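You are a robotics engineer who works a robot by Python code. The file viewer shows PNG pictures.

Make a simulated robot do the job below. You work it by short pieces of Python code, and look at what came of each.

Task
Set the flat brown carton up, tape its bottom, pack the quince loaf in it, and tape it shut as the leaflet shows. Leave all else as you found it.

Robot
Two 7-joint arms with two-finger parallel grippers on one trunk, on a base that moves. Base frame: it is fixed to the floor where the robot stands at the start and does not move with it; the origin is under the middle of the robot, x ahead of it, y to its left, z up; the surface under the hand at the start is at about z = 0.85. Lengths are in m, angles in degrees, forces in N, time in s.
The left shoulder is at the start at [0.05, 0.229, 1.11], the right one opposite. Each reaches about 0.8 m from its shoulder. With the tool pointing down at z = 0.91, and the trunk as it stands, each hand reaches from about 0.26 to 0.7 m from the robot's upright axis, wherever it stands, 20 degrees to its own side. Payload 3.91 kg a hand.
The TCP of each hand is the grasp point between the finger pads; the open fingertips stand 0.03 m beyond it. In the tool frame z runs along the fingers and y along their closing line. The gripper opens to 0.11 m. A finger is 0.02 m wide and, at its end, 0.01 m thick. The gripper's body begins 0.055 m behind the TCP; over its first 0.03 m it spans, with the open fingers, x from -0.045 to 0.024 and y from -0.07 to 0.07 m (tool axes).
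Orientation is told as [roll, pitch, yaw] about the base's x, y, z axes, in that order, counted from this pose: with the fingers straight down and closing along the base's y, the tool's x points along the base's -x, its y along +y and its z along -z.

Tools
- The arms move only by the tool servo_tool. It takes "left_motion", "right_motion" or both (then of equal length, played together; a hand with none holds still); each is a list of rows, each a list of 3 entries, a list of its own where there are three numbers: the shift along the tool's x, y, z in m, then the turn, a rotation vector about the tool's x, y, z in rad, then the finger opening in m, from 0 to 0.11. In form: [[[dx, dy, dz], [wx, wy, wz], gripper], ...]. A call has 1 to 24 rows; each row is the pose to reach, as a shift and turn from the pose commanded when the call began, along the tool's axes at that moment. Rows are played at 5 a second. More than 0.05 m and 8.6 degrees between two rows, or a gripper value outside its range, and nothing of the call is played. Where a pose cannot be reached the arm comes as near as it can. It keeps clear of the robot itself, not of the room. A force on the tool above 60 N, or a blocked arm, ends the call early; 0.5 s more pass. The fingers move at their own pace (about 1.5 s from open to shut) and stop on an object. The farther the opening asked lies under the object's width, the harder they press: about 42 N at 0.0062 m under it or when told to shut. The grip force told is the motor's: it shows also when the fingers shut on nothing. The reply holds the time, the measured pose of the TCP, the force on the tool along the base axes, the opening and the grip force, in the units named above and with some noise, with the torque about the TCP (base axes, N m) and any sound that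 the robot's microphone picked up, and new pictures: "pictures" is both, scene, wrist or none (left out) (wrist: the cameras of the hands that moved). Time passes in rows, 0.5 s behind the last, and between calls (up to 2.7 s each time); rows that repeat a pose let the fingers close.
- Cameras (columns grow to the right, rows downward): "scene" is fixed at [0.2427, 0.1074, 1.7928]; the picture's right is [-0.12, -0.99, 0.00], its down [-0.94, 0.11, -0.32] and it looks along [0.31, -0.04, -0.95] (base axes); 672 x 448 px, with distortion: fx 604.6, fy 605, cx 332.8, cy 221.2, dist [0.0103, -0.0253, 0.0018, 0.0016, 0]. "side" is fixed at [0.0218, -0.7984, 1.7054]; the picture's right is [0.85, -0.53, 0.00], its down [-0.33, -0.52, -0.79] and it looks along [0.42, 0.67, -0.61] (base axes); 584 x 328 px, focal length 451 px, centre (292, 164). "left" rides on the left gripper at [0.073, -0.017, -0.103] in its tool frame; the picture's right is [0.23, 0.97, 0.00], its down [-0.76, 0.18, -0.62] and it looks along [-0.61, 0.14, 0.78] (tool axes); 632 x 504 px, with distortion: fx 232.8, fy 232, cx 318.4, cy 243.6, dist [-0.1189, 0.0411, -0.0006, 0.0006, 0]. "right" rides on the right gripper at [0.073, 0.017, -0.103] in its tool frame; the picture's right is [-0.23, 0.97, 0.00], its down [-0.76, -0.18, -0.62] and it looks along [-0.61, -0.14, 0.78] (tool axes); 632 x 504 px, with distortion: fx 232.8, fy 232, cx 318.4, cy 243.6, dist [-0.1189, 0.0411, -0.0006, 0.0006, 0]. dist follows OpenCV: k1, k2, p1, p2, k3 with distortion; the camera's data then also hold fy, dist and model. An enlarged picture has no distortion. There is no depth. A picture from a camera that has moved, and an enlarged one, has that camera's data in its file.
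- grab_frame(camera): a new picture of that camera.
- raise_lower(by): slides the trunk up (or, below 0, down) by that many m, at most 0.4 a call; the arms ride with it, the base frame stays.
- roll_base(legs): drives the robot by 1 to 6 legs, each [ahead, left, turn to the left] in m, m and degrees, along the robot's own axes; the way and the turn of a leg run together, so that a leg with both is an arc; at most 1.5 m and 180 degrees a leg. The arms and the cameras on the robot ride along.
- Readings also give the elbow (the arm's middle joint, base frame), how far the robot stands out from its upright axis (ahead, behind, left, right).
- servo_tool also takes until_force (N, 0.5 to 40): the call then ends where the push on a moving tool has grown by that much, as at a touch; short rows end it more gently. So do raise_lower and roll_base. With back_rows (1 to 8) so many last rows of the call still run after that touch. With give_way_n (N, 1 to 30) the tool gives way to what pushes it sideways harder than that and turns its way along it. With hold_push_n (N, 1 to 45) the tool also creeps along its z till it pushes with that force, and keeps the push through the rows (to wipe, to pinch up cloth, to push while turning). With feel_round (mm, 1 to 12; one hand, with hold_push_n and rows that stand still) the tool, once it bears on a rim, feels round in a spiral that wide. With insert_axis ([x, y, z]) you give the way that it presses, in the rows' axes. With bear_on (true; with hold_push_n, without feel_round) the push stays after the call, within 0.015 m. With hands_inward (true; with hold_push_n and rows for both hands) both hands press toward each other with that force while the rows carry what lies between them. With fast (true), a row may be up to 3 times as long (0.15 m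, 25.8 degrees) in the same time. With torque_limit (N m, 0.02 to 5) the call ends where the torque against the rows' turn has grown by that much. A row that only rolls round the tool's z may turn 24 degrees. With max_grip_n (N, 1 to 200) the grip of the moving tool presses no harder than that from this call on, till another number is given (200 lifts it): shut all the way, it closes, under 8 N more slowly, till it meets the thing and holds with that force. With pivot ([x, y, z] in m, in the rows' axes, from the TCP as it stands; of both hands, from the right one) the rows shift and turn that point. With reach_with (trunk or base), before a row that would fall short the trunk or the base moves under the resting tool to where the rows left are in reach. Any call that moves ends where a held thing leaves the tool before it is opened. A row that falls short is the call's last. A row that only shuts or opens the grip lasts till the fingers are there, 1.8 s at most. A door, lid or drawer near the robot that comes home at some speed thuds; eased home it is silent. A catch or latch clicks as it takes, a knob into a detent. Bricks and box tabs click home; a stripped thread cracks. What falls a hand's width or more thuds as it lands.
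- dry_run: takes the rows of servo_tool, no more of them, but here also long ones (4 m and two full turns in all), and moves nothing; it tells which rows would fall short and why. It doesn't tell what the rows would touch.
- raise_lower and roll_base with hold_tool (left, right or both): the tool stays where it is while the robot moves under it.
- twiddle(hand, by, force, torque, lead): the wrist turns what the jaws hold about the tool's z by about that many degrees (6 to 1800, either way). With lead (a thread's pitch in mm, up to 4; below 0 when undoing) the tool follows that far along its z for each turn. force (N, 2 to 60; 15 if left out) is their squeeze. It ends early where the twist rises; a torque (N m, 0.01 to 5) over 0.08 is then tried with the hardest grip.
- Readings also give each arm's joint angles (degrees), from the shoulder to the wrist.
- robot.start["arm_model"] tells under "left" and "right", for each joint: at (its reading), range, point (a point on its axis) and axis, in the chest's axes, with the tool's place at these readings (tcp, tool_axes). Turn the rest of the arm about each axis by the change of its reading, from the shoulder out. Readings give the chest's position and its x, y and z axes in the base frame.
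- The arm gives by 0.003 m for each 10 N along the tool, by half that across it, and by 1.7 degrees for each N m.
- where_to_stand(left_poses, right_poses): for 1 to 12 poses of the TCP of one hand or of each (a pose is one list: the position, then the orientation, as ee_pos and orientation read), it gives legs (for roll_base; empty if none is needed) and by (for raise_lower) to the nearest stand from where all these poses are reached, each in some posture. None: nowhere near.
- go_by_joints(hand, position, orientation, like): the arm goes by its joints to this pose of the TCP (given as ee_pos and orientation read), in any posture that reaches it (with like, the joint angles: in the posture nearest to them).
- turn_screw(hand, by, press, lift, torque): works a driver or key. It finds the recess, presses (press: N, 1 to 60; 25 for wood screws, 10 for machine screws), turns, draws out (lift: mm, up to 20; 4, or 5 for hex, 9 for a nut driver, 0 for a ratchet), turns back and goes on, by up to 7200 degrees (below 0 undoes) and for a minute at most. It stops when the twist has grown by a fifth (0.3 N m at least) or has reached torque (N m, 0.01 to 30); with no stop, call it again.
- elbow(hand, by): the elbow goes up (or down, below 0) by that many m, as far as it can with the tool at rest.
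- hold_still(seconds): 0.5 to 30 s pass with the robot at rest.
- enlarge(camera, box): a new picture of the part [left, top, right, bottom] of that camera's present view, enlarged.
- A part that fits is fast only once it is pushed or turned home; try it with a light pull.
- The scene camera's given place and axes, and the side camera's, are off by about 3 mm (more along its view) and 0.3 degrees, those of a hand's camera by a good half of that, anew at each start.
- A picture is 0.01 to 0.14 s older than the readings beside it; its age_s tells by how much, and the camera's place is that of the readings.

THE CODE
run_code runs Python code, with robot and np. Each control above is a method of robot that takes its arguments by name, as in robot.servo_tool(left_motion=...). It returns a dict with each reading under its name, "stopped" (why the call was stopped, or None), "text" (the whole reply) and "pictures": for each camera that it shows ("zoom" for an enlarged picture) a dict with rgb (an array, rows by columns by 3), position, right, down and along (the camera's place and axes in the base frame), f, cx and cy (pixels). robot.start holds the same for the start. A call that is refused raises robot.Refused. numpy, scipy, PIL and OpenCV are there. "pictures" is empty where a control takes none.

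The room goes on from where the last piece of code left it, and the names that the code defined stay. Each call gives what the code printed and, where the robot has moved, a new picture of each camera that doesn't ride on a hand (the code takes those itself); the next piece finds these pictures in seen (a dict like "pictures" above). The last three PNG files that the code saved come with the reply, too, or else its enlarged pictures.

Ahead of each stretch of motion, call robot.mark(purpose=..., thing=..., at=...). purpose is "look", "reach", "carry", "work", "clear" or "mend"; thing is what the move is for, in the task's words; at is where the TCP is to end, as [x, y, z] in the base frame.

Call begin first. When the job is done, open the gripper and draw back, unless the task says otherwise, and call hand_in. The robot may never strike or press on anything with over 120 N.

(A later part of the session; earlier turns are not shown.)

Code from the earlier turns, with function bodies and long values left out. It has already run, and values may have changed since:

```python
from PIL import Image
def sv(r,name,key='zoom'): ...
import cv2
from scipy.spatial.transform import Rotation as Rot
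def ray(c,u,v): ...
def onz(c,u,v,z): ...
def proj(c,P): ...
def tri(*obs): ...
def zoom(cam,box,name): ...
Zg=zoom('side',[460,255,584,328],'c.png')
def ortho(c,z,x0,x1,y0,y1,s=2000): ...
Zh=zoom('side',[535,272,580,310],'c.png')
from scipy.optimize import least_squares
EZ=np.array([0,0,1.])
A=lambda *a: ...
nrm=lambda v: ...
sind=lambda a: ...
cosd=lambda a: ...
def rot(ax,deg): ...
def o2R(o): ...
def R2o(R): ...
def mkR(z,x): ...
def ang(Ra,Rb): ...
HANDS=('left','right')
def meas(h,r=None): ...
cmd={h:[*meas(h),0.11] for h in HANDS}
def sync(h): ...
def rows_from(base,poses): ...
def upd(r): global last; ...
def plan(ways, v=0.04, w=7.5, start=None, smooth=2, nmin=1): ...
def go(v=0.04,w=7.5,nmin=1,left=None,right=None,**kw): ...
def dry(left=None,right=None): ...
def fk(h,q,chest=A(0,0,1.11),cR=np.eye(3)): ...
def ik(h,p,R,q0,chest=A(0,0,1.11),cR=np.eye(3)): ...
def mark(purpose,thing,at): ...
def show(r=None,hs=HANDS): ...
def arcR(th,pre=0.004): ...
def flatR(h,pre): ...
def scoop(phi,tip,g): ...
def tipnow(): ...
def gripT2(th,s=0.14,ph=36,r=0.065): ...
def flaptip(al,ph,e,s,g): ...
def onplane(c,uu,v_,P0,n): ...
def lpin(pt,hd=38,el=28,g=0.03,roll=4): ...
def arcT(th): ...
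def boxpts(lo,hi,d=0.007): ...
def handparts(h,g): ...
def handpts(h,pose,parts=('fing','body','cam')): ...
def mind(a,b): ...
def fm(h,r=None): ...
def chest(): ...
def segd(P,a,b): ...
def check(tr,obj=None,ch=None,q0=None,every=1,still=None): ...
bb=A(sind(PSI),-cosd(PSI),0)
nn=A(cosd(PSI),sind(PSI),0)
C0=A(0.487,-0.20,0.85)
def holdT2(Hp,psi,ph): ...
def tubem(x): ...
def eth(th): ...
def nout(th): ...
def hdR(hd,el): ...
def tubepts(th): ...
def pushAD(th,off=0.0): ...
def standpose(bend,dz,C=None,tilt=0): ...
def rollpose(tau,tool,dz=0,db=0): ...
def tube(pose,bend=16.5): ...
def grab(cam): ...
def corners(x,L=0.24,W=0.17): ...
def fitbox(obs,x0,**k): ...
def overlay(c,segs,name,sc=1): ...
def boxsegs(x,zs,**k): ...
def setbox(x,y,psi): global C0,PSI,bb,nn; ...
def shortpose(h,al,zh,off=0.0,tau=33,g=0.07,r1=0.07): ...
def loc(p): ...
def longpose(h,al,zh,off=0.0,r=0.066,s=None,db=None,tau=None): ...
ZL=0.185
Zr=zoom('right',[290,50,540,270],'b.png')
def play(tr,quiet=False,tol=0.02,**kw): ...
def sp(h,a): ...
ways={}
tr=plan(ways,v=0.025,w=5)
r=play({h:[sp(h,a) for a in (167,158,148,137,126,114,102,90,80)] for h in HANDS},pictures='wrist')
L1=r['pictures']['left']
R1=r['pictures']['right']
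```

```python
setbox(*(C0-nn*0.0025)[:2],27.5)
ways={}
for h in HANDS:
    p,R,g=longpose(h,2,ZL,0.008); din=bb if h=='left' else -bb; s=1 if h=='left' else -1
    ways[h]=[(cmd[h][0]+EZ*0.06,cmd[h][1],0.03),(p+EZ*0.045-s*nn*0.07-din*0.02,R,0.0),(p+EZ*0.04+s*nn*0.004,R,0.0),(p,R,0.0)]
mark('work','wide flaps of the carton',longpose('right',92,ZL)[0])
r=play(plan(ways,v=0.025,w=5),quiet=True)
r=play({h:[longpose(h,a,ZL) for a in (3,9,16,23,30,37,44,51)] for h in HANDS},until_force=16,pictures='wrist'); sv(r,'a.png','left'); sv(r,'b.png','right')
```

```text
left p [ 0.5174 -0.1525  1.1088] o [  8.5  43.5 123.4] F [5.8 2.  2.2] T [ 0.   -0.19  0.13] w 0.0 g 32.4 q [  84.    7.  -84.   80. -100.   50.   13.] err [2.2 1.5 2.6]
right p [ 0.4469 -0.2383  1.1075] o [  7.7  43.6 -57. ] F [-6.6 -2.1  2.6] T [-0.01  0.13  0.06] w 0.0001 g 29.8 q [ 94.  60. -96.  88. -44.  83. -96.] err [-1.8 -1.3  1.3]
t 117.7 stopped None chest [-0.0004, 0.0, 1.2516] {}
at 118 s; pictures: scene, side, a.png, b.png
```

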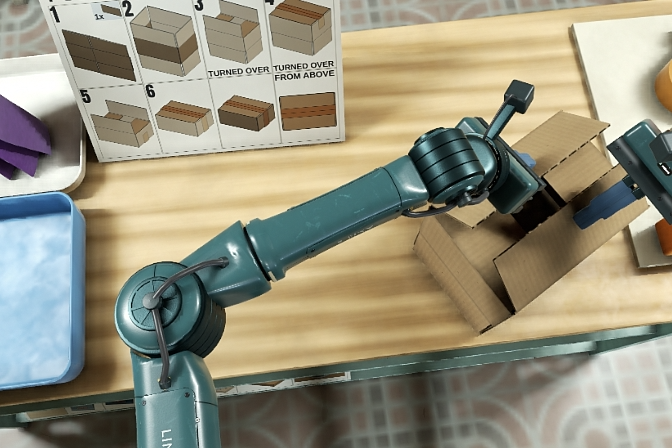

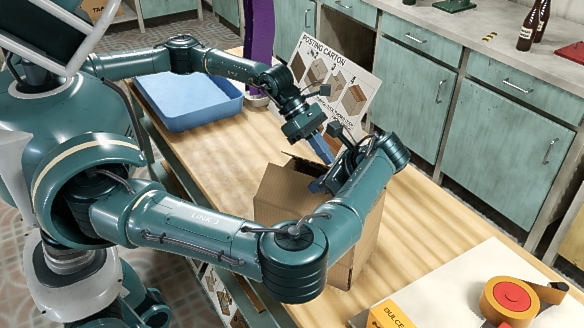

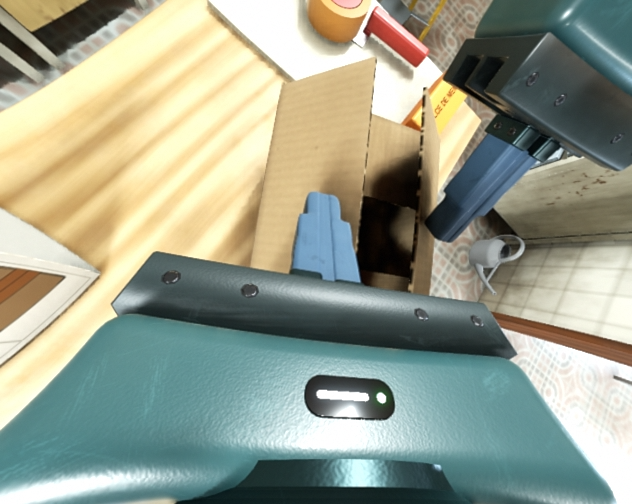

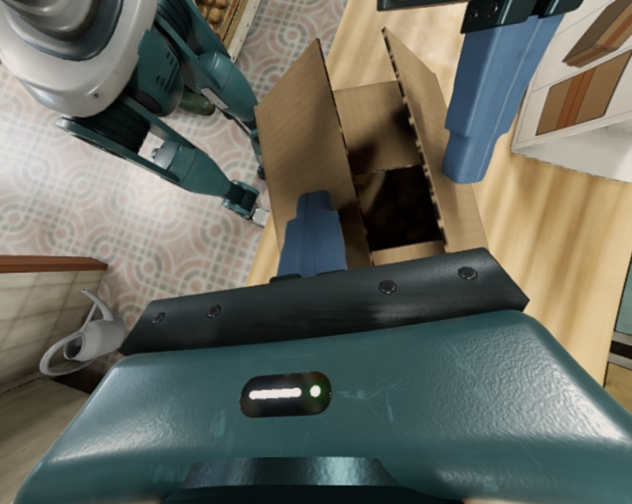

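```python
r=play({h:[longpose(h,a,ZL) for a in (58,65,72,79,85,90,94,97,97,97)] for h in HANDS},until_force=18,pictures='wrist'); sv(r,'a.png','left'); sv(r,'b.png','right'); L1=r['pictures']['left'];R1=r['pictures']['right']
Zc=zoom('scene',[400,70,672,340],'c.png')
```

```text
left p [ 0.4972 -0.1613  1.0654] o [  6.4  49.  121.9] F [ 0.6  0.  11.3] T [-0.14 -0.09 -0.01] w 0.0 g 32.4 q [  80.    9.  -88.   86. -112.   41.   22.] err [-1.4 -1.1  8.7]
right p [ 0.4664 -0.23    1.0657] o [  7.   48.5 -57.3] F [-0.5 -0.9 15.6] T [0.22 0.1  0.04] w 0.0001 g 30.1 q [  86.   54.  -96.   78.  -41.   83. -102.] err [1.1 0.7 9. ]
t 120.5 stopped None chest [-0.0014, 0.0, 1.2505] {'left_mean force': [1.09, -0.53, 11.09], 'right_mean force': [-0.73, -0.35, 15.78]}
at 121 s; pictures: scene, side, a.png, b.png, c.png
```

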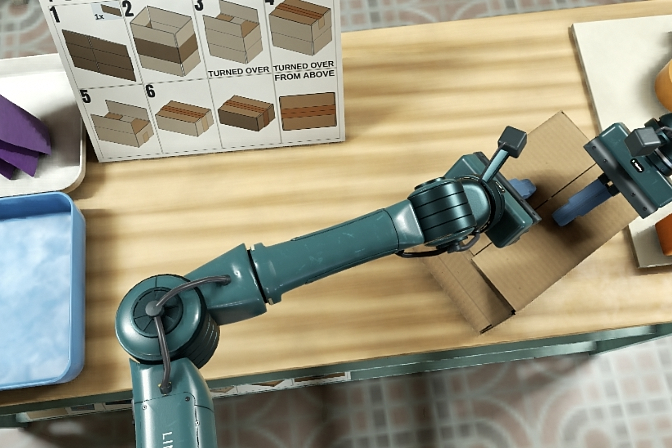

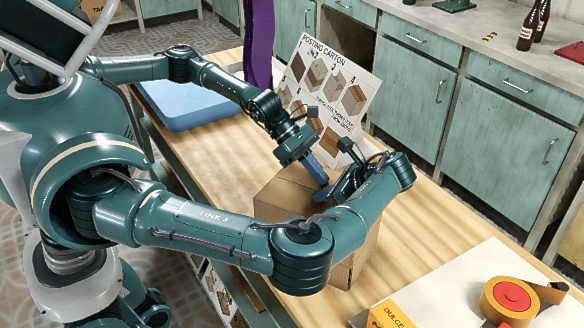

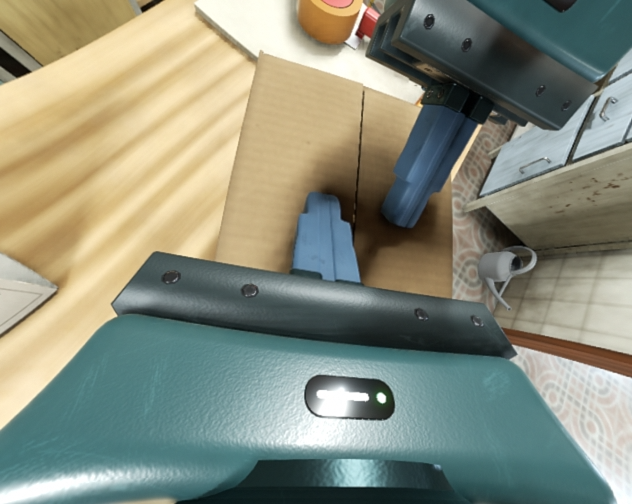

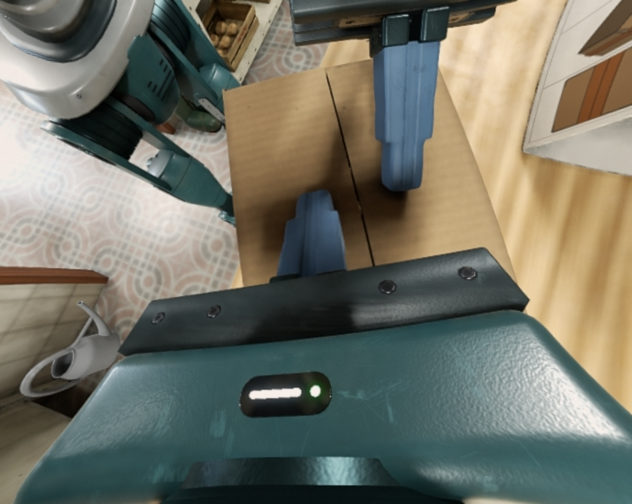

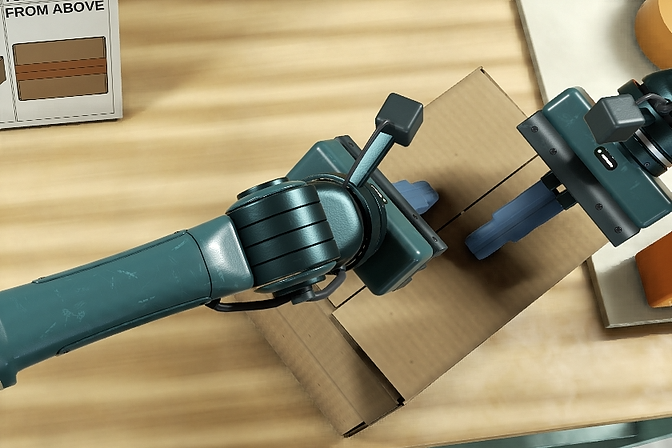

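```python
print([loc(onz(L1,*uv,1.038)) for uv in ((261,52),(363,84),(356,232))],[loc(onz(R1,*uv,1.038)) for uv in ((223,90),(326,67),(373,266))])
def gunR(a,b): return np.stack([a,b,np.cross(a,b)],1)
def gunpose(roller,lean): # lean>0: handle leans the way the gun travels (-bb)
    a=-EZ*cosd(lean)+bb*sind(lean); b=bb*cosd(lean)+EZ*sind(lean); return roller,gunR(a,b)
def handfor(gp,G,g=0.0): return (gp[0]+gp[1]@G[0],gp[1]@G[1],g)
for al in (15,30,42):
    G=(A(-0.192,0.008,0),mkR(A(sind(al),0,-cosd(al)),A(-1,0,0)))
    print('alpha',al)
    hp=handfor((A(0.823,-0.603,0.888),np.eye(3)),G)
    for ch in (A(0,-0.15,1.25),A(0,-0.22,1.25),A(0,-0.3,1.25),A(-0.04,-0.22,1.25)):
        q,e=ik('right',hp[0],hp[1],A(70,45,-90,55,-90,60,-150),ch); print('  pick',ch,q.round(0),round(e,1))
    for ch in (A(0,-0.15,1.25),A(-0.04,-0.1,1.25),A(-0.05,0,1.25),A(-0.05,-0.2,1.25)):
      for top in (0.188,0.109):
        q=A(80,70,-80,100,-90,50,0); out=[]
        for b_,z_,ln in ((0.135,-0.045,-12),(0.11,0.012,0),(0,0.012,20),(-0.135,-0.07,38),(-0.14,-0.065,15)):
            hp2=handfor(gunpose(C0+bb*b_+EZ*(top+z_),ln),G); q,e=ik('right',hp2[0],hp2[1],q,ch); out.append(str(q.round(0).astype(int).tolist())+' e%.0f'%e)
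        print('  tape',ch,top,out[0],out[2],out[3])
```

```text
[array([0.1151, 0.0885, 0.188 ]), array([0.1169, 0.0035, 0.188 ]), array([-0.0121, -0.0039,  0.188 ])] [array([-0.1187, -0.0908,  0.188 ]), array([-0.1189, -0.0034,  0.188 ]), array([0.0441, 0.001 , 0.188 ])]
alpha 15
  pick [ 0.   -0.15  1.25] [  74.   41.  -99.   44.  -90.   51. -172.] 20.1
  pick [ 0.   -0.22  1.25] [  72.   36.  -92.   45.  -94.   56. -170.] 0.0
  pick [ 0.   -0.3   1.25] [  74.   32.  -95.   52.  -99.   57. -156.] 0.0
  pick [-0.04 -0.22  1.25] [  74.   29.  -97.   33.  -90.   53. -172.] 17.9
  tape [ 0.   -0.15  1.25] 0.188 [57, 63, -55, 114, -131, 29, 43] e0 [79, 27, -74, 131, -164, 85, 53] e0 [96, -17, -109, 110, -164, 102, 76] e0
  tape [ 0.   -0.15  1.25] 0.109 [36, 57, -42, 111, -137, 25, 35] e0 [142, -9, -145, 130, -164, 66, 141] e3 [94, -23, -123, 104, -164, 99, 89] e3
  tape [-0.04 -0.1   1.25] 0.188 [70, 65, -69, 101, -108, 19, 23] e0 [79, 38, -72, 129, -160, 72, 49] e0 [102, -7, -114, 116, -164, 96, 81] e0
  tape [-0.04 -0.1   1.25] 0.109 [55, 62, -62, 98, -114, 13, 20] e0 [101, 37, -107, 128, -164, 65, 75] e20 [101, -18, -130, 110, -164, 94, 98] e0
  tape [-0.05  0.    1.25] 0.188 [64, 70, -60, 88, -62, 25, -25] e0 [64, 55, -54, 132, -151, 59, 36] e0 [119, 0, -131, 132, -164, 90, 101] e0
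  tape [-0.05  0.    1.25] 0.109 [45, 65, -46, 85, -59, 22, -39] e0 [32, 45, -35, 131, -162, 56, 20] e0 [-24, -23, -23, 124, -164, 29, -82] e38
  tape [-0.05 -0.2   1.25] 0.188 [61, 48, -55, 103, -135, 34, 41] e0 [84, 18, -78, 116, -164, 78, 54] e0 [95, -21, -109, 94, -164, 90, 72] e0
  tape [-0.05 -0.2   1.25] 0.109 [45, 44, -47, 100, -141, 29, 34] e0 [119, 6, -128, 115, -164, 66, 108] e0 [91, -23, -119, 90, -164, 86, 81] e14
alpha 30
  pick [ 0.   -0.15  1.25] [  72.   48. -100.   52.  -90.   35. -172.] 1.9
  pick [ 0.   -0.22  1.25] [  70.   46.  -94.   62. -108.   39. -155.] 0.0
  pick [ 0.   -0.3   1.25] [  70.   40.  -94.   68. -119.   44. -139.] 0.0
  pick [-0.04 -0.22  1.25] [  70.   36.  -92.   44.  -98.   39. -168.] 0.0
  tape [ 0.   -0.15  1.25] 0.188 [80, 63, -73, 109, -107, 39, 31] e0 [100, 24, -84, 125, -139, 88, 62] e0 [98, -20, -103, 104, -146, 105, 74] e0
  tape [ 0.   -0.15  1.25] 0.109 [67, 62, -72, 108, -117, 31, 33] e0 [83, 24, -85, 127, -156, 89, 61] e0 [81, -20, -109, 99, -162, 105, 71] e0
  tape [-0.04 -0.1   1.25] 0.188 [82, 63, -75, 96, -91, 37, 11] e0 [96, 35, -82, 124, -139, 79, 53] e0 [96, -8, -103, 111, -151, 102, 70] e0
  tape [-0.04 -0.1   1.25] 0.109 [73, 62, -78, 95, -94, 27, 9] e0 [81, 35, -82, 125, -154, 79, 54] e0 [83, -9, -110, 106, -164, 101, 71] e0
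  tape [-0.05  0.    1.25] 0.188 [78, 67, -69, 83, -70, 43, -16] e0 [87, 53, -71, 128, -134, 71, 39] e0 [89, 12, -100, 128, -161, 103, 62] e0
  tape [-0.05  0.    1.25] 0.109 [67, 66, -68, 82, -67, 34, -24] e0 [69, 53, -68, 129, -149, 68, 39] e0 [93, 6, -119, 123, -164, 98, 80] e0
  tape [-0.05 -0.2   1.25] 0.188 [81, 50, -74, 98, -111, 41, 33] e0 [99, 15, -85, 109, -140, 82, 59] e0 [84, -23, -95, 86, -161, 99, 56] e0
  tape [-0.05 -0.2   1.25] 0.109 [69, 49, -71, 97, -120, 35, 33] e0 [84, 15, -86, 111, -155, 83, 58] e0 [79, -23, -106, 83, -164, 94, 64] e5
alpha 42
  pick [ 0.   -0.15  1.25] [  65.   52.  -92.   60. -106.   22. -161.] 0.0
  pick [ 0.   -0.22  1.25] [  62.   50.  -87.   69. -129.   30. -139.] 0.0
  pick [ 0.   -0.3   1.25] [  61.   44.  -84.   75. -142.   39. -126.] 0.0
  pick [-0.04 -0.22  1.25] [  67.   42.  -92.   55. -116.   26. -150.] 0.0
  tape [ 0.   -0.15  1.25] 0.188 [87, 59, -77, 103, -94, 52, 23] e0 [108, 21, -87, 118, -122, 88, 62] e0 [100, -23, -99, 96, -132, 106, 72] e0
  tape [ 0.   -0.15  1.25] 0.109 [78, 60, -79, 103, -101, 43, 23] e0 [95, 21, -89, 121, -136, 90, 64] e0 [83, -23, -106, 93, -148, 107, 71] e0
  tape [-0.04 -0.1   1.25] 0.188 [87, 58, -76, 89, -85, 53, 7] e0 [112, 30, -93, 117, -120, 78, 56] e0 [107, -13, -105, 104, -129, 97, 75] e0
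  tape [-0.04 -0.1   1.25] 0.109 [78, 59, -79, 90, -88, 43, 5] e0 [92, 31, -87, 120, -137, 83, 55] e0 [87, -12, -107, 101, -148, 103, 71] e0
  tape [-0.05  0.    1.25] 0.188 [84, 62, -71, 76, -74, 58, -13] e0 [97, 48, -77, 122, -122, 80, 38] e0 [96, 7, -100, 122, -142, 105, 67] e0
  tape [-0.05  0.    1.25] 0.109 [75, 62, -73, 77, -73, 49, -18] e0 [83, 50, -77, 125, -136, 77, 41] e0 [82, 8, -105, 119, -158, 105, 66] e0
  tape [-0.05 -0.2   1.25] 0.188 [89, 46, -78, 91, -97, 52, 24] e0 [108, 11, -89, 102, -123, 83, 57] e0 [83, -23, -90, 84, -154, 103, 52] e18
  tape [-0.05 -0.2   1.25] 0.109 [80, 47, -80, 92, -104, 44, 25] e0 [96, 11, -91, 105, -136, 83, 61] e0 [71, -23, -96, 80, -164, 99, 53] e16
at 121 s; pictures: none, as the robot has not moved
```

```python
setbox(*(C0-bb*0.001)[:2],28.8)
def holdflaps(al,b_=-0.07,zh=0.185,dz=0.0,tau=50,r=0.066):
    R=mkR(bb*sind(tau)-EZ*cosd(tau),bb); w=0.085-r*sind(al)+0.003*cosd(al); z=zh+r*cosd(al)+0.003*sind(al)+dz
    return (C0+bb*b_+EZ*z-R@A(-0.01,0,0.03),R,2*w)
tr={h:[longpose(h,a,ZL) for a in (90,80,68,56,44,34)] for h in HANDS}
st={h:tr[h][-1] for h in HANDS}
Rg0=mkR(A(sind(25),0,-cosd(25)),A(1,0,0))
Lw=[(st['left'][0]+EZ*0.03-bb*0.02,st['left'][1],0.02),holdflaps(45,dz=0.05),holdflaps(45,dz=0.05)]
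Rw=[(st['right'][0]+EZ*0.03+bb*0.03,st['right'][1],0.02),(A(0.49,-0.37,1.14),mkR(-EZ,A(0.5,0.85,0)),0.05),(A(0.55,-0.46,1.07),Rg0,0.07)]
t2=plan({'left':Lw,'right':Rw},v=0.035,w=7.5,start=st)
for h in HANDS: tr[h]+=t2[h]
dry([st['left']]+Lw,[st['right']]+Rw)
mark('reach','tape gun',Rw[-1][0])
r=play(tr,pictures='wrist'); sv(r,'a.png','left'); sv(r,'b.png','right'); L1=r['pictures']['left'];R1=r['pictures']['right']
```

```text
every row is in reach
left p [ 0.4396 -0.1193  1.1606] o [  0.   49.9 119. ] F [ 0.3 -0.7  0.2] T [0.   0.02 0.  ] w 0.0795 g 0.0 q [  90.   18.  -84.  108. -116.   53.   37.] err [-0.2 -0.6 -0.1]
right p [ 0.5503 -0.4614  1.0696] o [ -0.3  24.9 179.8] F [ 0.2  0.1 -0.2] T [ 0.    0.03 -0.03] w 0.0699 g 0.1 q [ 103.   69. -109.   84.  -91.   60.   16.] err [ 0.3 -1.4 -0.4]
t 126.8 stopped None chest [0.0012, 0.0011, 1.2503] {}
at 127 s; pictures: scene, side, a.png, b.png
```

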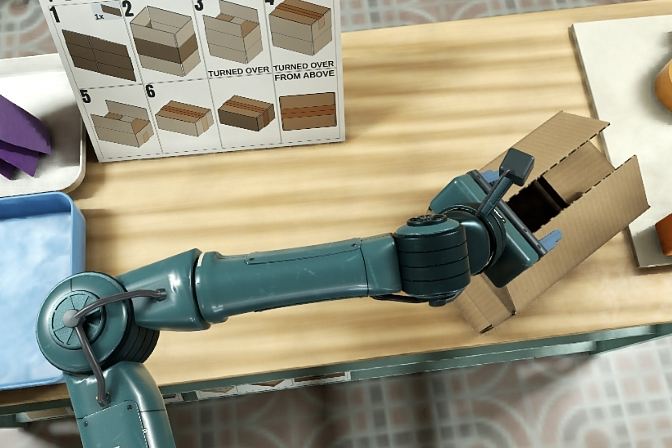

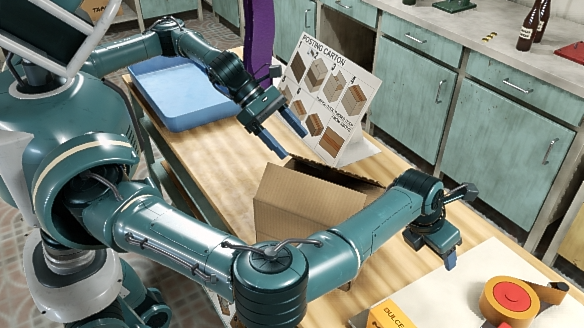

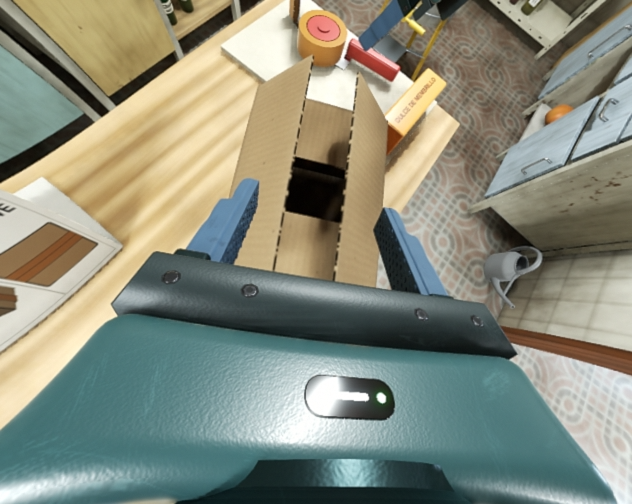

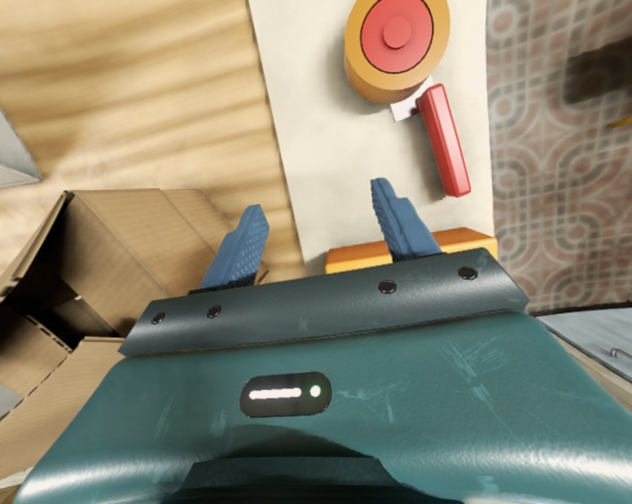

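```python
Zr1=zoom('right',[310,0,560,280],'a.png'); Ra=R1
mark('reach','tape gun',A(0.60,-0.59,1.01))
r=upd(robot.roll_base(legs=[[0,-0.125,0]],hold_tool='left')); sync('right'); show(); print(r['robot x, y, heading'])
Rg=mkR(A(sind(40),0,-cosd(40)),A(1,0,0))
dry(right=[(A(0.60,-0.595,1.01),Rg,0.07),(A(0.63,-0.595,0.9),Rg,0.07)])
r=go(right=[(A(0.60,-0.595,1.01),Rg,0.07)],v=0.02,pictures='wrist'); sv(r,'b.png','right'); R1=r['pictures']['right']
```

```text
left p [ 0.4392 -0.1189  1.1611] o [  0.   49.9 119. ] F [-0.5  0.4 -0.2] T [0.03 0.   0.01] w 0.0795 g 0.0 q [  88.   42.  -81.  121. -105.   50.   24.] err [-0.6 -0.2  0.4]
right p [ 0.5492 -0.5852  1.0711] o [ -0.2  24.8 180. ] F [-0.4  0.   0.2] T [ 0.01  0.02 -0.02] w 0.0699 g 0.1 q [ 103.   69. -109.   84.  -91.   60.   16.] err [0. 0. 0.]
t 130.0 stopped None chest [-0.0001, -0.1241, 1.2515] {}
[-0.0013, -0.1284, -0.1]
every row is in reach
right p [ 0.6016 -0.5962  1.0089] o [   0.1   40.2 -179.8] F [ 0.2 -0.7 -0.4] T [ 0.   -0.02  0.  ] w 0.0699 g 0.1 q [  91.   66. -109.   77.  -98.   33.   19.] err [ 1.6 -1.2 -1.1]
t 131.5 stopped None chest [-0.0, -0.1243, 1.2516] {}
at 131 s; pictures: scene, side, a.png, b.png
```

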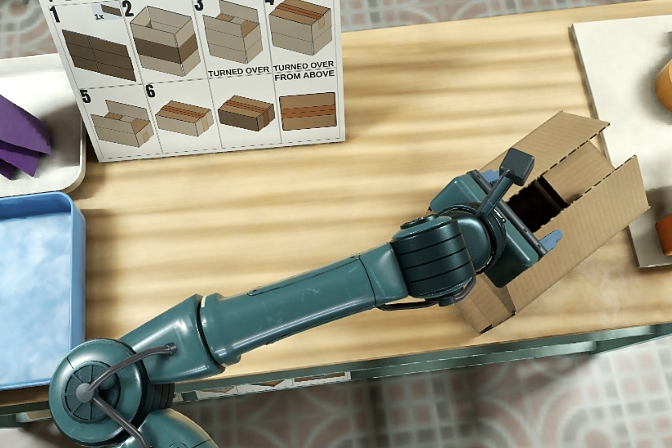

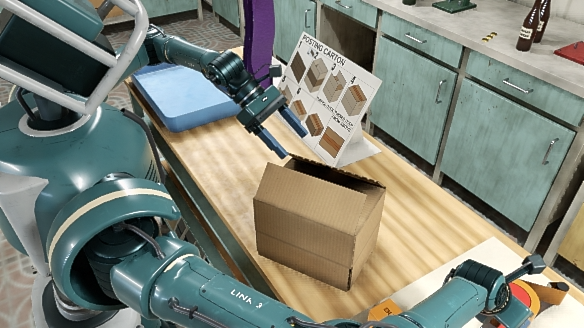

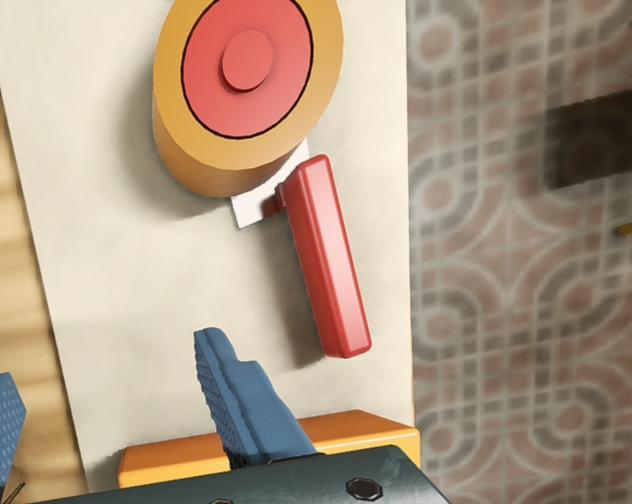

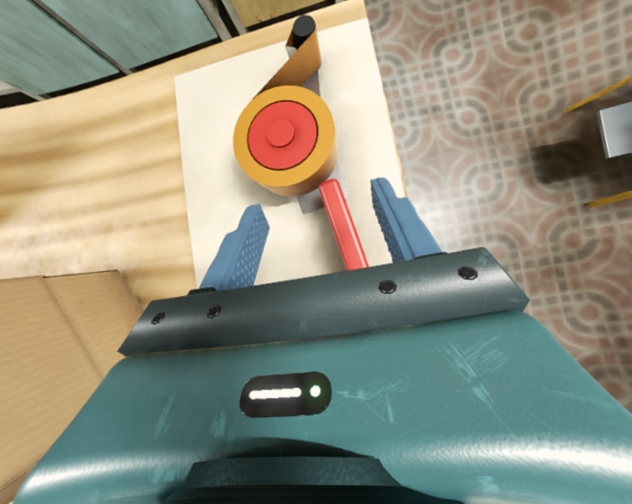

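```python
Zr2=zoom('right',[170,10,450,280],'a.png'); Zr3=zoom('right',[250,5,355,90],'b.png'); Zr4=zoom('right',[275,160,405,275],'c.png')
```

```text
at 131 s; pictures: a.png, b.png, c.png
```

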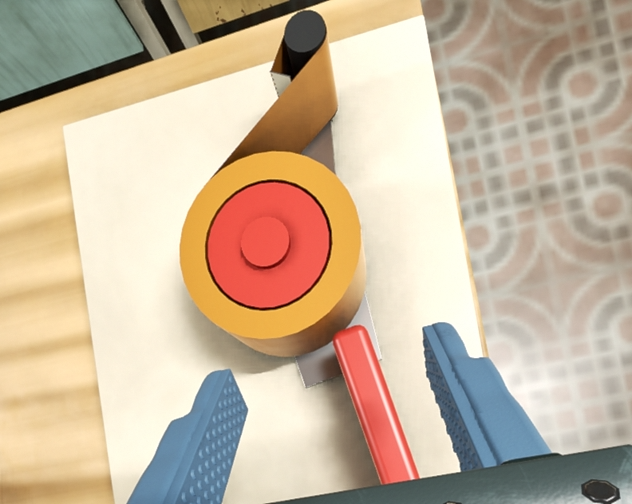

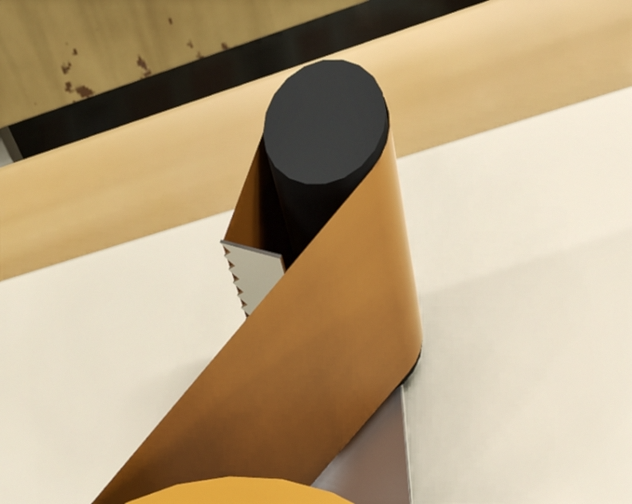

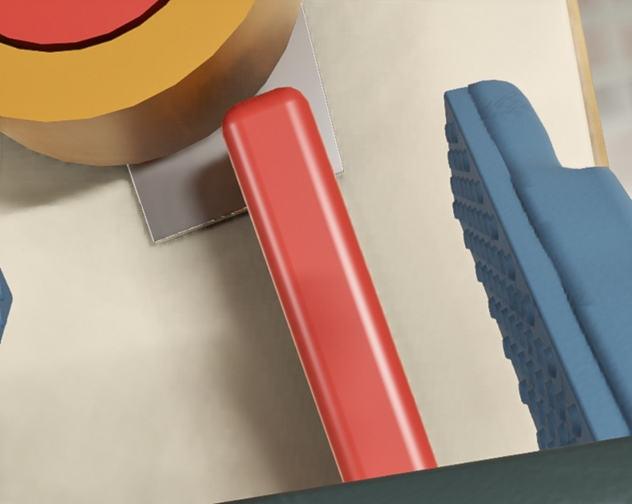

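```python
print('hub top',tri((Zr1,248,60),(Zr2,265,241),(Zg,263,182)))
print('plate corner',tri((Zr1,239,228),(Zr4,154,242)))
print('handle front L',tri((Zr1,298,164),(Zr4,228,108)),'R',tri((Zr1,327,156),(Zr4,302,88)))
print('roller top',tri((Zr3,326,121),(Zh,405,124)))
print('blade tip',tri((Zr3,221,241),(Zh,278,86)),'root',tri((Zr3,281,255),(Zh,303,125)))
print('handle end',tri((Zr1,341,352),(Zr,0,0))[1] if 0 else '', [onz(Zr1,*uv,0.904) for uv in ((338,354),(371,347))], 'bottom',[onz(Zr1,325,355,z) for z in (.865,.87,.875)])
for z in (0.912,0.916):
    pts=np.array([onz(Zr2,*uv,z) for uv in ((180,252),(258,338),(360,235),(278,151),(205,186),(205,314),(335,308),(338,172))])
    s=least_squares(lambda x:np.linalg.norm(pts[:,:2]-x[:2],axis=1)-x[2],[.71,-.56,.05]);print(z,'roll',s.x)
    pts=np.array([onz(Zr3,*uv,z) for uv in ((264,135),(315,184),(388,110),(335,60),(280,83),(372,155),(276,170),(375,73))])
    s=least_squares(lambda x:np.linalg.norm(pts[:,:2]-x[:2],axis=1)-x[2],[.82,-.6,.012]);print(z,'roller',s.x,'blade',onz(Zr3,221,241,z-0.001),onz(Zr3,281,255,z-0.001))
print('handle edges',[onz(Zr4,*uv,0.902) for uv in ((224,130),(344,480),(308,100),(437,467))])
Image.fromarray(ortho(Zr2,0.914,0.58,0.86,-0.66,-0.48,s=2400)).save('a.png')
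```

```text
hub top (array([ 0.7165, -0.5624,  0.9158]), [0.002, 0.002, 0.0039])
plate corner (array([ 0.6413, -0.5614,  0.862 ]), [0.0003, 0.0003])
handle front L (array([ 0.662 , -0.5921,  0.9014]), [0.0001, 0.0001]) R (array([ 0.6628, -0.6101,  0.9005]), [0.0003, 0.0003])
roller top (array([ 0.8027, -0.608 ,  0.9387]), [0.0025, 0.0025])
blade tip (array([ 0.781 , -0.5872,  0.9452]), [0.0027, 0.0027]) root (array([ 0.7819, -0.5958,  0.9389]), [0.0026, 0.0026])
handle end  [array([ 0.5374, -0.6064,  0.904 ]), array([ 0.5377, -0.628 ,  0.904 ])] bottom [array([ 0.5337, -0.6141,  0.865 ]), array([ 0.5343, -0.612 ,  0.87  ]), array([ 0.5349, -0.6099,  0.875 ])]
0.912 roll [ 0.7184 -0.5637  0.0548]
0.912 roller [ 0.8356 -0.6064  0.0125] blade [ 0.8197 -0.5819  0.911 ] [ 0.8131 -0.5932  0.911 ]
0.916 roll [ 0.7161 -0.5646  0.0538]
0.916 roller [ 0.8312 -0.6065  0.0123] blade [ 0.8156 -0.5825  0.915 ] [ 0.8091 -0.5936  0.915 ]
handle edges [array([ 0.6568, -0.5903,  0.902 ]), array([ 0.5703, -0.6036,  0.902 ]), array([ 0.6596, -0.611 ,  0.902 ]), array([ 0.5699, -0.6251,  0.902 ])]
at 131 s; pictures: a.png
```

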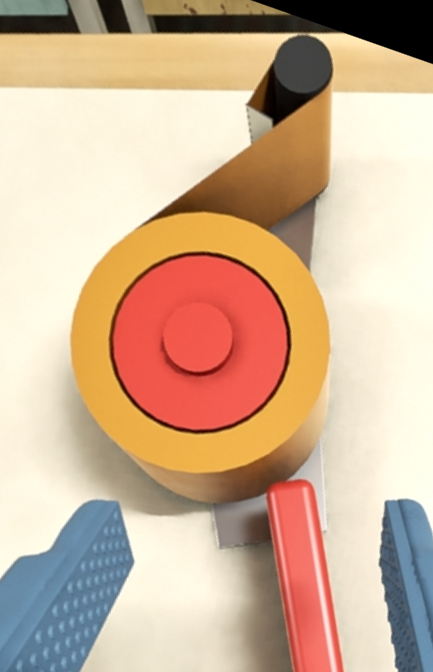

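```python
print(onz(Zr3,421,352,0.864), np.linalg.norm(onz(Zr3,421,352,0.864)[:2]-A(0.8345,-0.6064)), np.linalg.norm(onz(Zr3,410,373,0.8635)[:2]-A(0.8345,-0.6064)))
GUN0=A(0.8345,-0.6064,0.888)
hd=A(cosd(8.8),sind(8.8),0); Rg=mkR(hd*sind(40)-EZ*cosd(40),hd); pgun=A(0.629,-0.6052,0.8995)
W=[(pgun+A(-0.012,0,0.035),Rg,0.055),(pgun,Rg,0.048)]
dry(right=W)
mark('reach','tape gun',pgun)
r=go(right=W,v=0.015,pictures='wrist'); sv(r,'a.png','right'); R1=r['pictures']['right']
```

```text
[ 0.8265 -0.6176  0.864 ] 0.013807160197860819 0.014136404480036268
every row is in reach
right p [ 0.6293 -0.6064  0.9   ] o [  -0.1   40.1 -171.3] F [ 1.   0.6 -0.5] T [-0.02  0.   -0.01] w 0.0483 g 0.0 q [ 68.  52. -96.  49. -66.  26. -26.] err [ 0.3 -1.2  0.5]
t 133.6 stopped None chest [-0.0002, -0.1244, 1.2515] {}
at 134 s; pictures: scene, side, a.png
```

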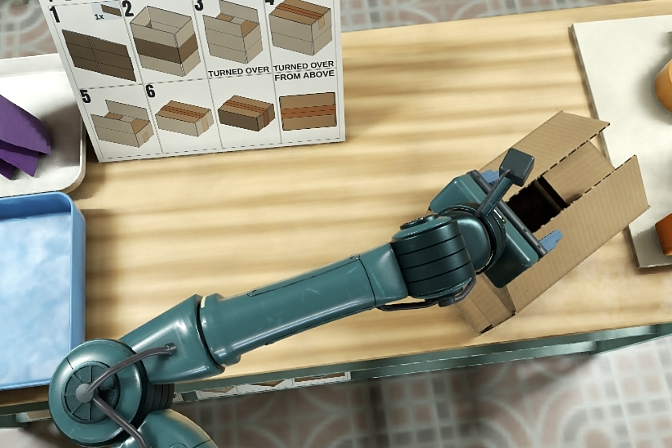

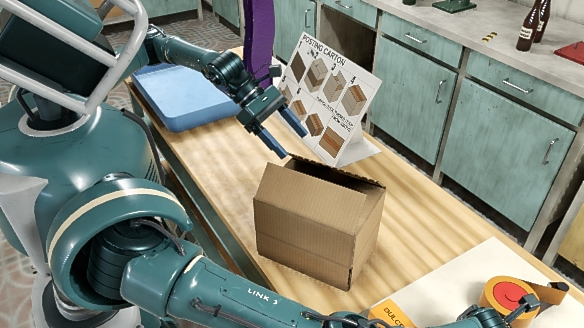

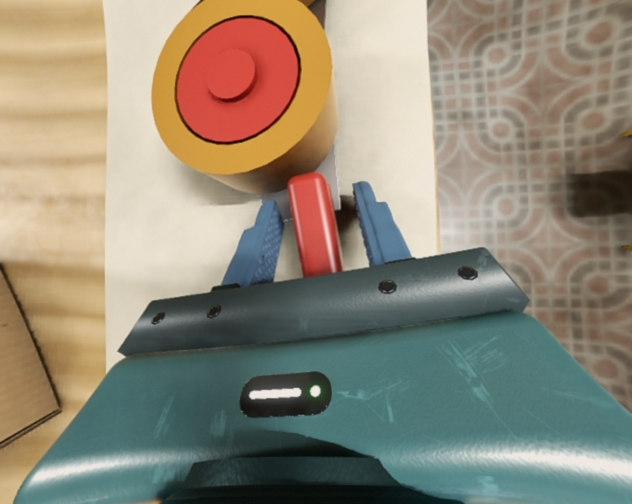

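```python
Rpre=R1
r=play({'right':[(pgun+A(0,0.0005,0),Rg,0.0)]},pictures='wrist'); Rref=r['pictures']['right']; sv(r,'a.png','right'); grip0=meas('right')
mark('carry','tape gun',pgun+EZ*0.09)
r=go(right=[(pgun+A(0,0,0.02),Rg,0.0),(pgun+A(-0.01,0.01,0.10),Rg,0.0)],v=0.018,pictures='wrist'); sv(r,'b.png','right'); R1=r['pictures']['right']
def redhub(c):
    im=c['rgb'].astype(int); m=((im[...,0]>150)&(im[...,1]<125)&(im[...,0]-im[...,1]>80)&(abs(im[...,1]-im[...,2])<35)).astype(np.uint8); m[160:]=0
    n,lab,st,ce=cv2.connectedComponentsWithStats(cv2.morphologyEx(m,cv2.MORPH_CLOSE,np.ones((9,9)))); i=1+np.argmax(st[1:,4]); return ce[i],st[i]
print(redhub(Rpre),redhub(Rref),redhub(R1))
```

```text
right p [ 0.6294 -0.605   0.8991] o [  -0.1   40.1 -171.4] F [ 0.2 -0.5  1.2] T [-0.01  0.    0.  ] w 0.022 g 42.0 q [ 68.  52. -96.  50. -67.  26. -26.] err [ 0.4 -0.3 -0.4]
t 134.3 stopped None chest [-0.0001, -0.1245, 1.2515] {}
right p [ 0.6192 -0.5966  0.9998] o [  -0.1   39.9 -171.2] F [ 0.3 -0.2 -4.4] T [-0.12  0.29  0.01] w 0.0219 g 42.2 q [  86.   62. -105.   67.  -80.   32.   -7.] err [ 0.2 -1.4  0.3]
t 136.2 stopped None chest [0.0005, -0.1259, 1.2503] {}
(array([236.5044,  79.3237]), array([  177,    18,   121,   124, 11475], dtype=int32)) (array([236.7739,  78.7273]), array([  177,    17,   122,   124, 11605], dtype=int32)) (array([236.7884,  78.6649]), array([  177,    17,   122,   124, 11614], dtype=int32))
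at 136 s; pictures: scene, side, a.png, b.png
```

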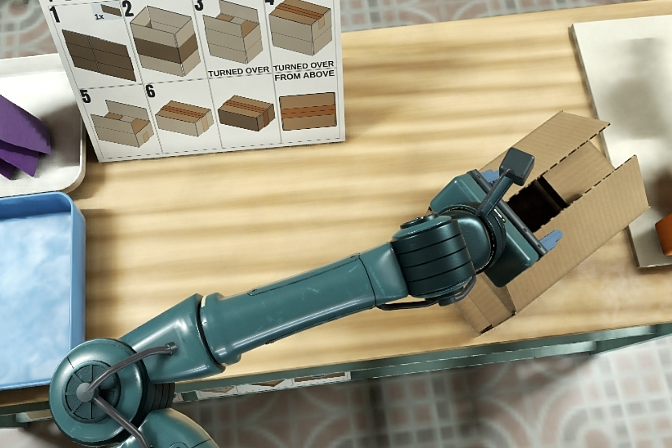

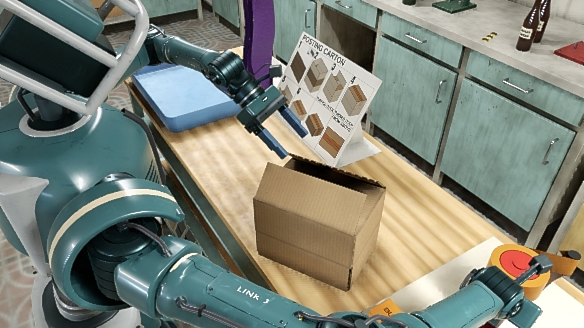

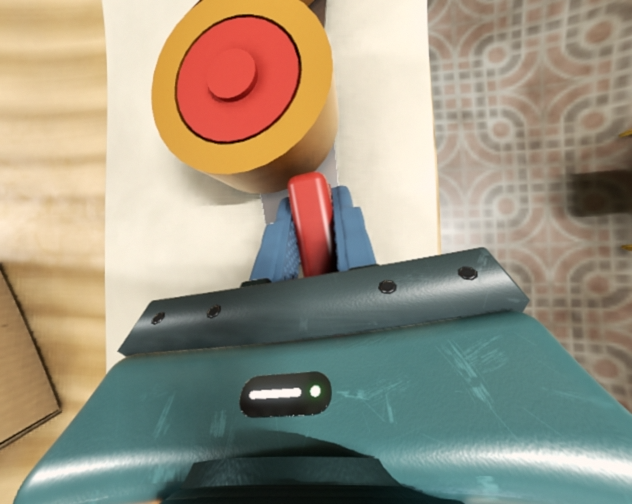

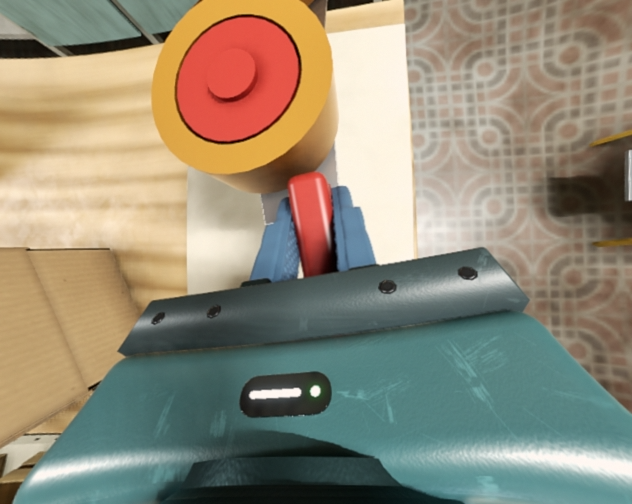

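```python
G=(grip0[0]-GUN0-A(0.0005,0,0),grip0[1])
th_=np.linspace(0,2*np.pi,36,endpoint=False)
def cyl(cx,cy,r,z0,z1): return np.vstack([np.c_[cx+r*np.cos(th_),cy+r*np.sin(th_),np.full(36,z)] for z in np.linspace(z0,z1,5)])
GP=np.vstack([cyl(0,0,.0125,-.028,.026),cyl(-.116,.0427,.055,-.028,.026),boxpts((-.195,-.012,-.029),(-.02,.03,-.026)),boxpts((-.022,.013,-.024),(-.0158,.0244,.024)),
   boxpts((-.13,-.011,-.015),(0,.011,.015))@rot(EZ,8.8).T+A(-.17,.0065,0)])
def gunof(hp): Rg_=hp[1]@G[1].T; return hp[0]-Rg_@G[0],Rg_
def gunpts(hp): p,R=gunof(hp); return GP@R.T+p
def T_(b_,z_,lean,n_=0.0): return handfor(gunpose(C0+bb*b_+nn*n_+EZ*z_,lean),G)
TOP=0.188
end=T_(0.165,TOP-0.045,-8)
z0=cmd['right'][1][:,2]; z1=end[1][:,2]
Ra_=Rot.align_vectors([z1],[z0])[0]
tw=np.degrees(Rot.from_matrix((Ra_.as_matrix()@cmd['right'][1]).T@end[1]).as_rotvec()[2]); print('twist',tw)
if tw>0: tw-=360
def swing(R0_,R1_,t,sign):
    Ra_=Rot.align_vectors([R1_[:,2]],[R0_[:,2]])[0]
    tw=np.degrees(Rot.from_matrix((Ra_.as_matrix()@R0_).T@R1_).as_rotvec()[2])
    if tw*sign<0: tw+=360*sign
    return Rot.from_rotvec(Ra_.as_rotvec()*t).as_matrix()@R0_@rot(EZ,tw*t)
def bez(Ps,t):
    Ps=[np.array(p) for p in Ps]
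    while len(Ps)>1: Ps=[a*(1-t)+b*t for a,b in zip(Ps[:-1],Ps[1:])]
    return Ps[0]
ts=np.linspace(0,1,25)[1:]
trR=[(bez([cmd['right'][0],A(0.58,-0.58,1.16),A(0.59,-0.50,1.23),end[0]],t),swing(cmd['right'][1],end[1],t,-1),0.0) for t in ts]
BOX=C0+boxpts((-.125,-.09,0),(.125,.09,.245),0.01)@np.stack([bb,nn,EZ])
print([round(mind(BOX,np.vstack([gunpts(x),handpts('right',x)])),3) for x in trR],[round(gunpts(x)[:,2].min(),2) for x in trR[::4]])
dry(right=trR)
q=check({'right':trR},every=4)
dry(right=trR[3::4]+[T_(.135,TOP-.045,-8),T_(.135,TOP,-8),T_(.12,TOP+.012,-4),T_(.07,TOP+.012,0),T_(0,TOP+.012,10),T_(-.12,TOP+.012,28),T_(-.136,TOP,33),T_(-.136,TOP-.075,35),T_(-.143,TOP-.07,15)])
```

```text
twist 165.31113496225652
[np.float64(0.2), np.float64(0.197), np.float64(0.193), np.float64(0.181), np.float64(0.167), np.float64(0.154), np.float64(0.143), np.float64(0.132), np.float64(0.123), np.float64(0.104), np.float64(0.082), np.float64(0.063), np.float64(0.046), np.float64(0.033), np.float64(0.022), np.float64(0.014), np.float64(0.008), np.float64(0.006), np.float64(0.005), np.float64(0.008), np.float64(0.011), np.float64(0.016), np.float64(0.021), np.float64(0.028)] [np.float64(0.97), np.float64(1.01), np.float64(1.03), np.float64(1.04), np.float64(1.04), np.float64(1.0)]
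every row is in reach
 0 hh 0.388 Lh-Rarm 0.329 Rh-Larm 0.545 aa 0.538 r [88, 64, -104, 71, -82, 35, -13] e0
 4 hh 0.371 Lh-Rarm 0.329 Rh-Larm 0.520 aa 0.529 r [94, 69, -99, 79, -84, 43, -42] e0
 8 hh 0.338 Lh-Rarm 0.329 Rh-Larm 0.460 aa 0.510 r [98, 71, -96, 84, -85, 49, -71] e0
12 hh 0.299 Lh-Rarm 0.329 Rh-Larm 0.414 aa 0.483 r [101, 70, -93, 89, -85, 53, -98] e0
16 hh 0.263 Lh-Rarm 0.329 Rh-Larm 0.383 aa 0.447 r [102, 69, -91, 94, -87, 53, -124] e0
20 hh 0.240 Lh-Rarm 0.313 Rh-Larm 0.354 aa 0.400 r [102, 66, -91, 100, -91, 51, -147] e0
23 hh 0.194 Lh-Rarm 0.273 Rh-Larm 0.310 aa 0.359 r [102, 64, -93, 105, -97, 48, -162] e0
right hand would fall short: row 10, 11, 12, 13, 14, 15 (row 10: joint 6, 7 at its end (1 is at the shoulder); short by 0.054 m and 3.0 degrees; the last pose is in reach with the trunk moved by -0.2 m; with reach_with the robot looks for a place from which the rows are in reach)
at 136 s; pictures: scene, side
```

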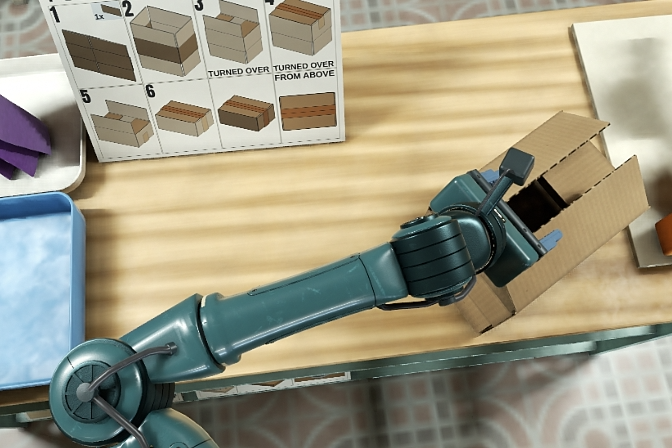

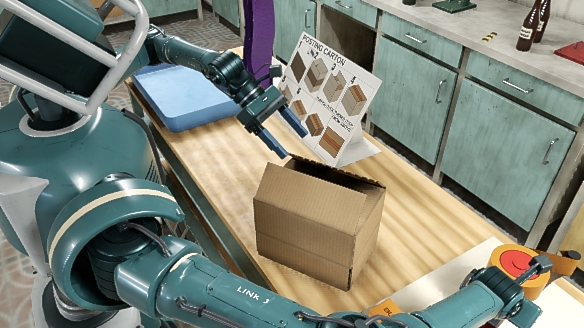

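```python
path=[T_(.135,TOP-.045,-8),T_(.135,TOP,-8),T_(.12,TOP+.012,-4),T_(.07,TOP+.012,0),T_(0,TOP+.012,10),T_(-.06,TOP+.012,20),T_(-.12,TOP+.012,28),T_(-.136,TOP,33),T_(-.136,TOP-.075,35),T_(-.143,TOP-.07,15)]
_=check({'right':path},q0=q)
for k in (1,2,3,4):
    print(k); dry(right=trR[1::2]+path[:k])
```

```text
0 hh 0.166 Lh-Rarm 0.250 Rh-Larm 0.280 aa 0.331 r [103, 62, -93, 110, -101, 49, -155] e0
 1 hh 0.188 Lh-Rarm 0.259 Rh-Larm 0.280 aa 0.337 r [108, 61, -91, 107, -96, 54, -157] e0
 2 hh 0.156 Lh-Rarm 0.232 Rh-Larm 0.248 aa 0.306 r [111, 58, -91, 111, -100, 58, -151] e0
 3 hh 0.089 Lh-Rarm 0.180 Rh-Larm 0.179 aa 0.242 r [113, 51, -92, 119, -108, 64, -138] e0
 4 hh 0.015 Lh-Rarm 0.120 Rh-Larm 0.065 aa 0.143 r [118, 33, -93, 124, -116, 78, -120] e0
 5 hh 0.001 Lh-Rarm 0.086 Rh-Larm -0.020 aa 0.080 r [122, 11, -95, 121, -116, 89, -110] e0
 6 hh 0.001 Lh-Rarm 0.071 Rh-Larm -0.018 aa 0.077 r [127, -9, -95, 111, -112, 95, -106] e0
 7 hh 0.002 Lh-Rarm 0.076 Rh-Larm -0.015 aa 0.052 r [127, -18, -98, 106, -112, 97, -105] e0
 8 hh 0.015 Lh-Rarm 0.052 Rh-Larm 0.009 aa 0.037 r [110, -23, -104, 105, -125, 105, -102] e0
 9 hh 0.001 Lh-Rarm 0.058 Rh-Larm 0.007 aa 0.061 r [110, -2, -97, 118, -126, 94, -97] e0
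1
every row is in reach
2
every row is in reach
3
every row is in reach
4
right hand would fall short: row 16 (row 16: joint 6, 7 at its end (1 is at the shoulder); short by 0.055 m and 3.0 degrees; another posture of the arm reaches the last pose; with reach_with the robot looks for a place from which the rows are in reach)
at 136 s; pictures: scene, side
```

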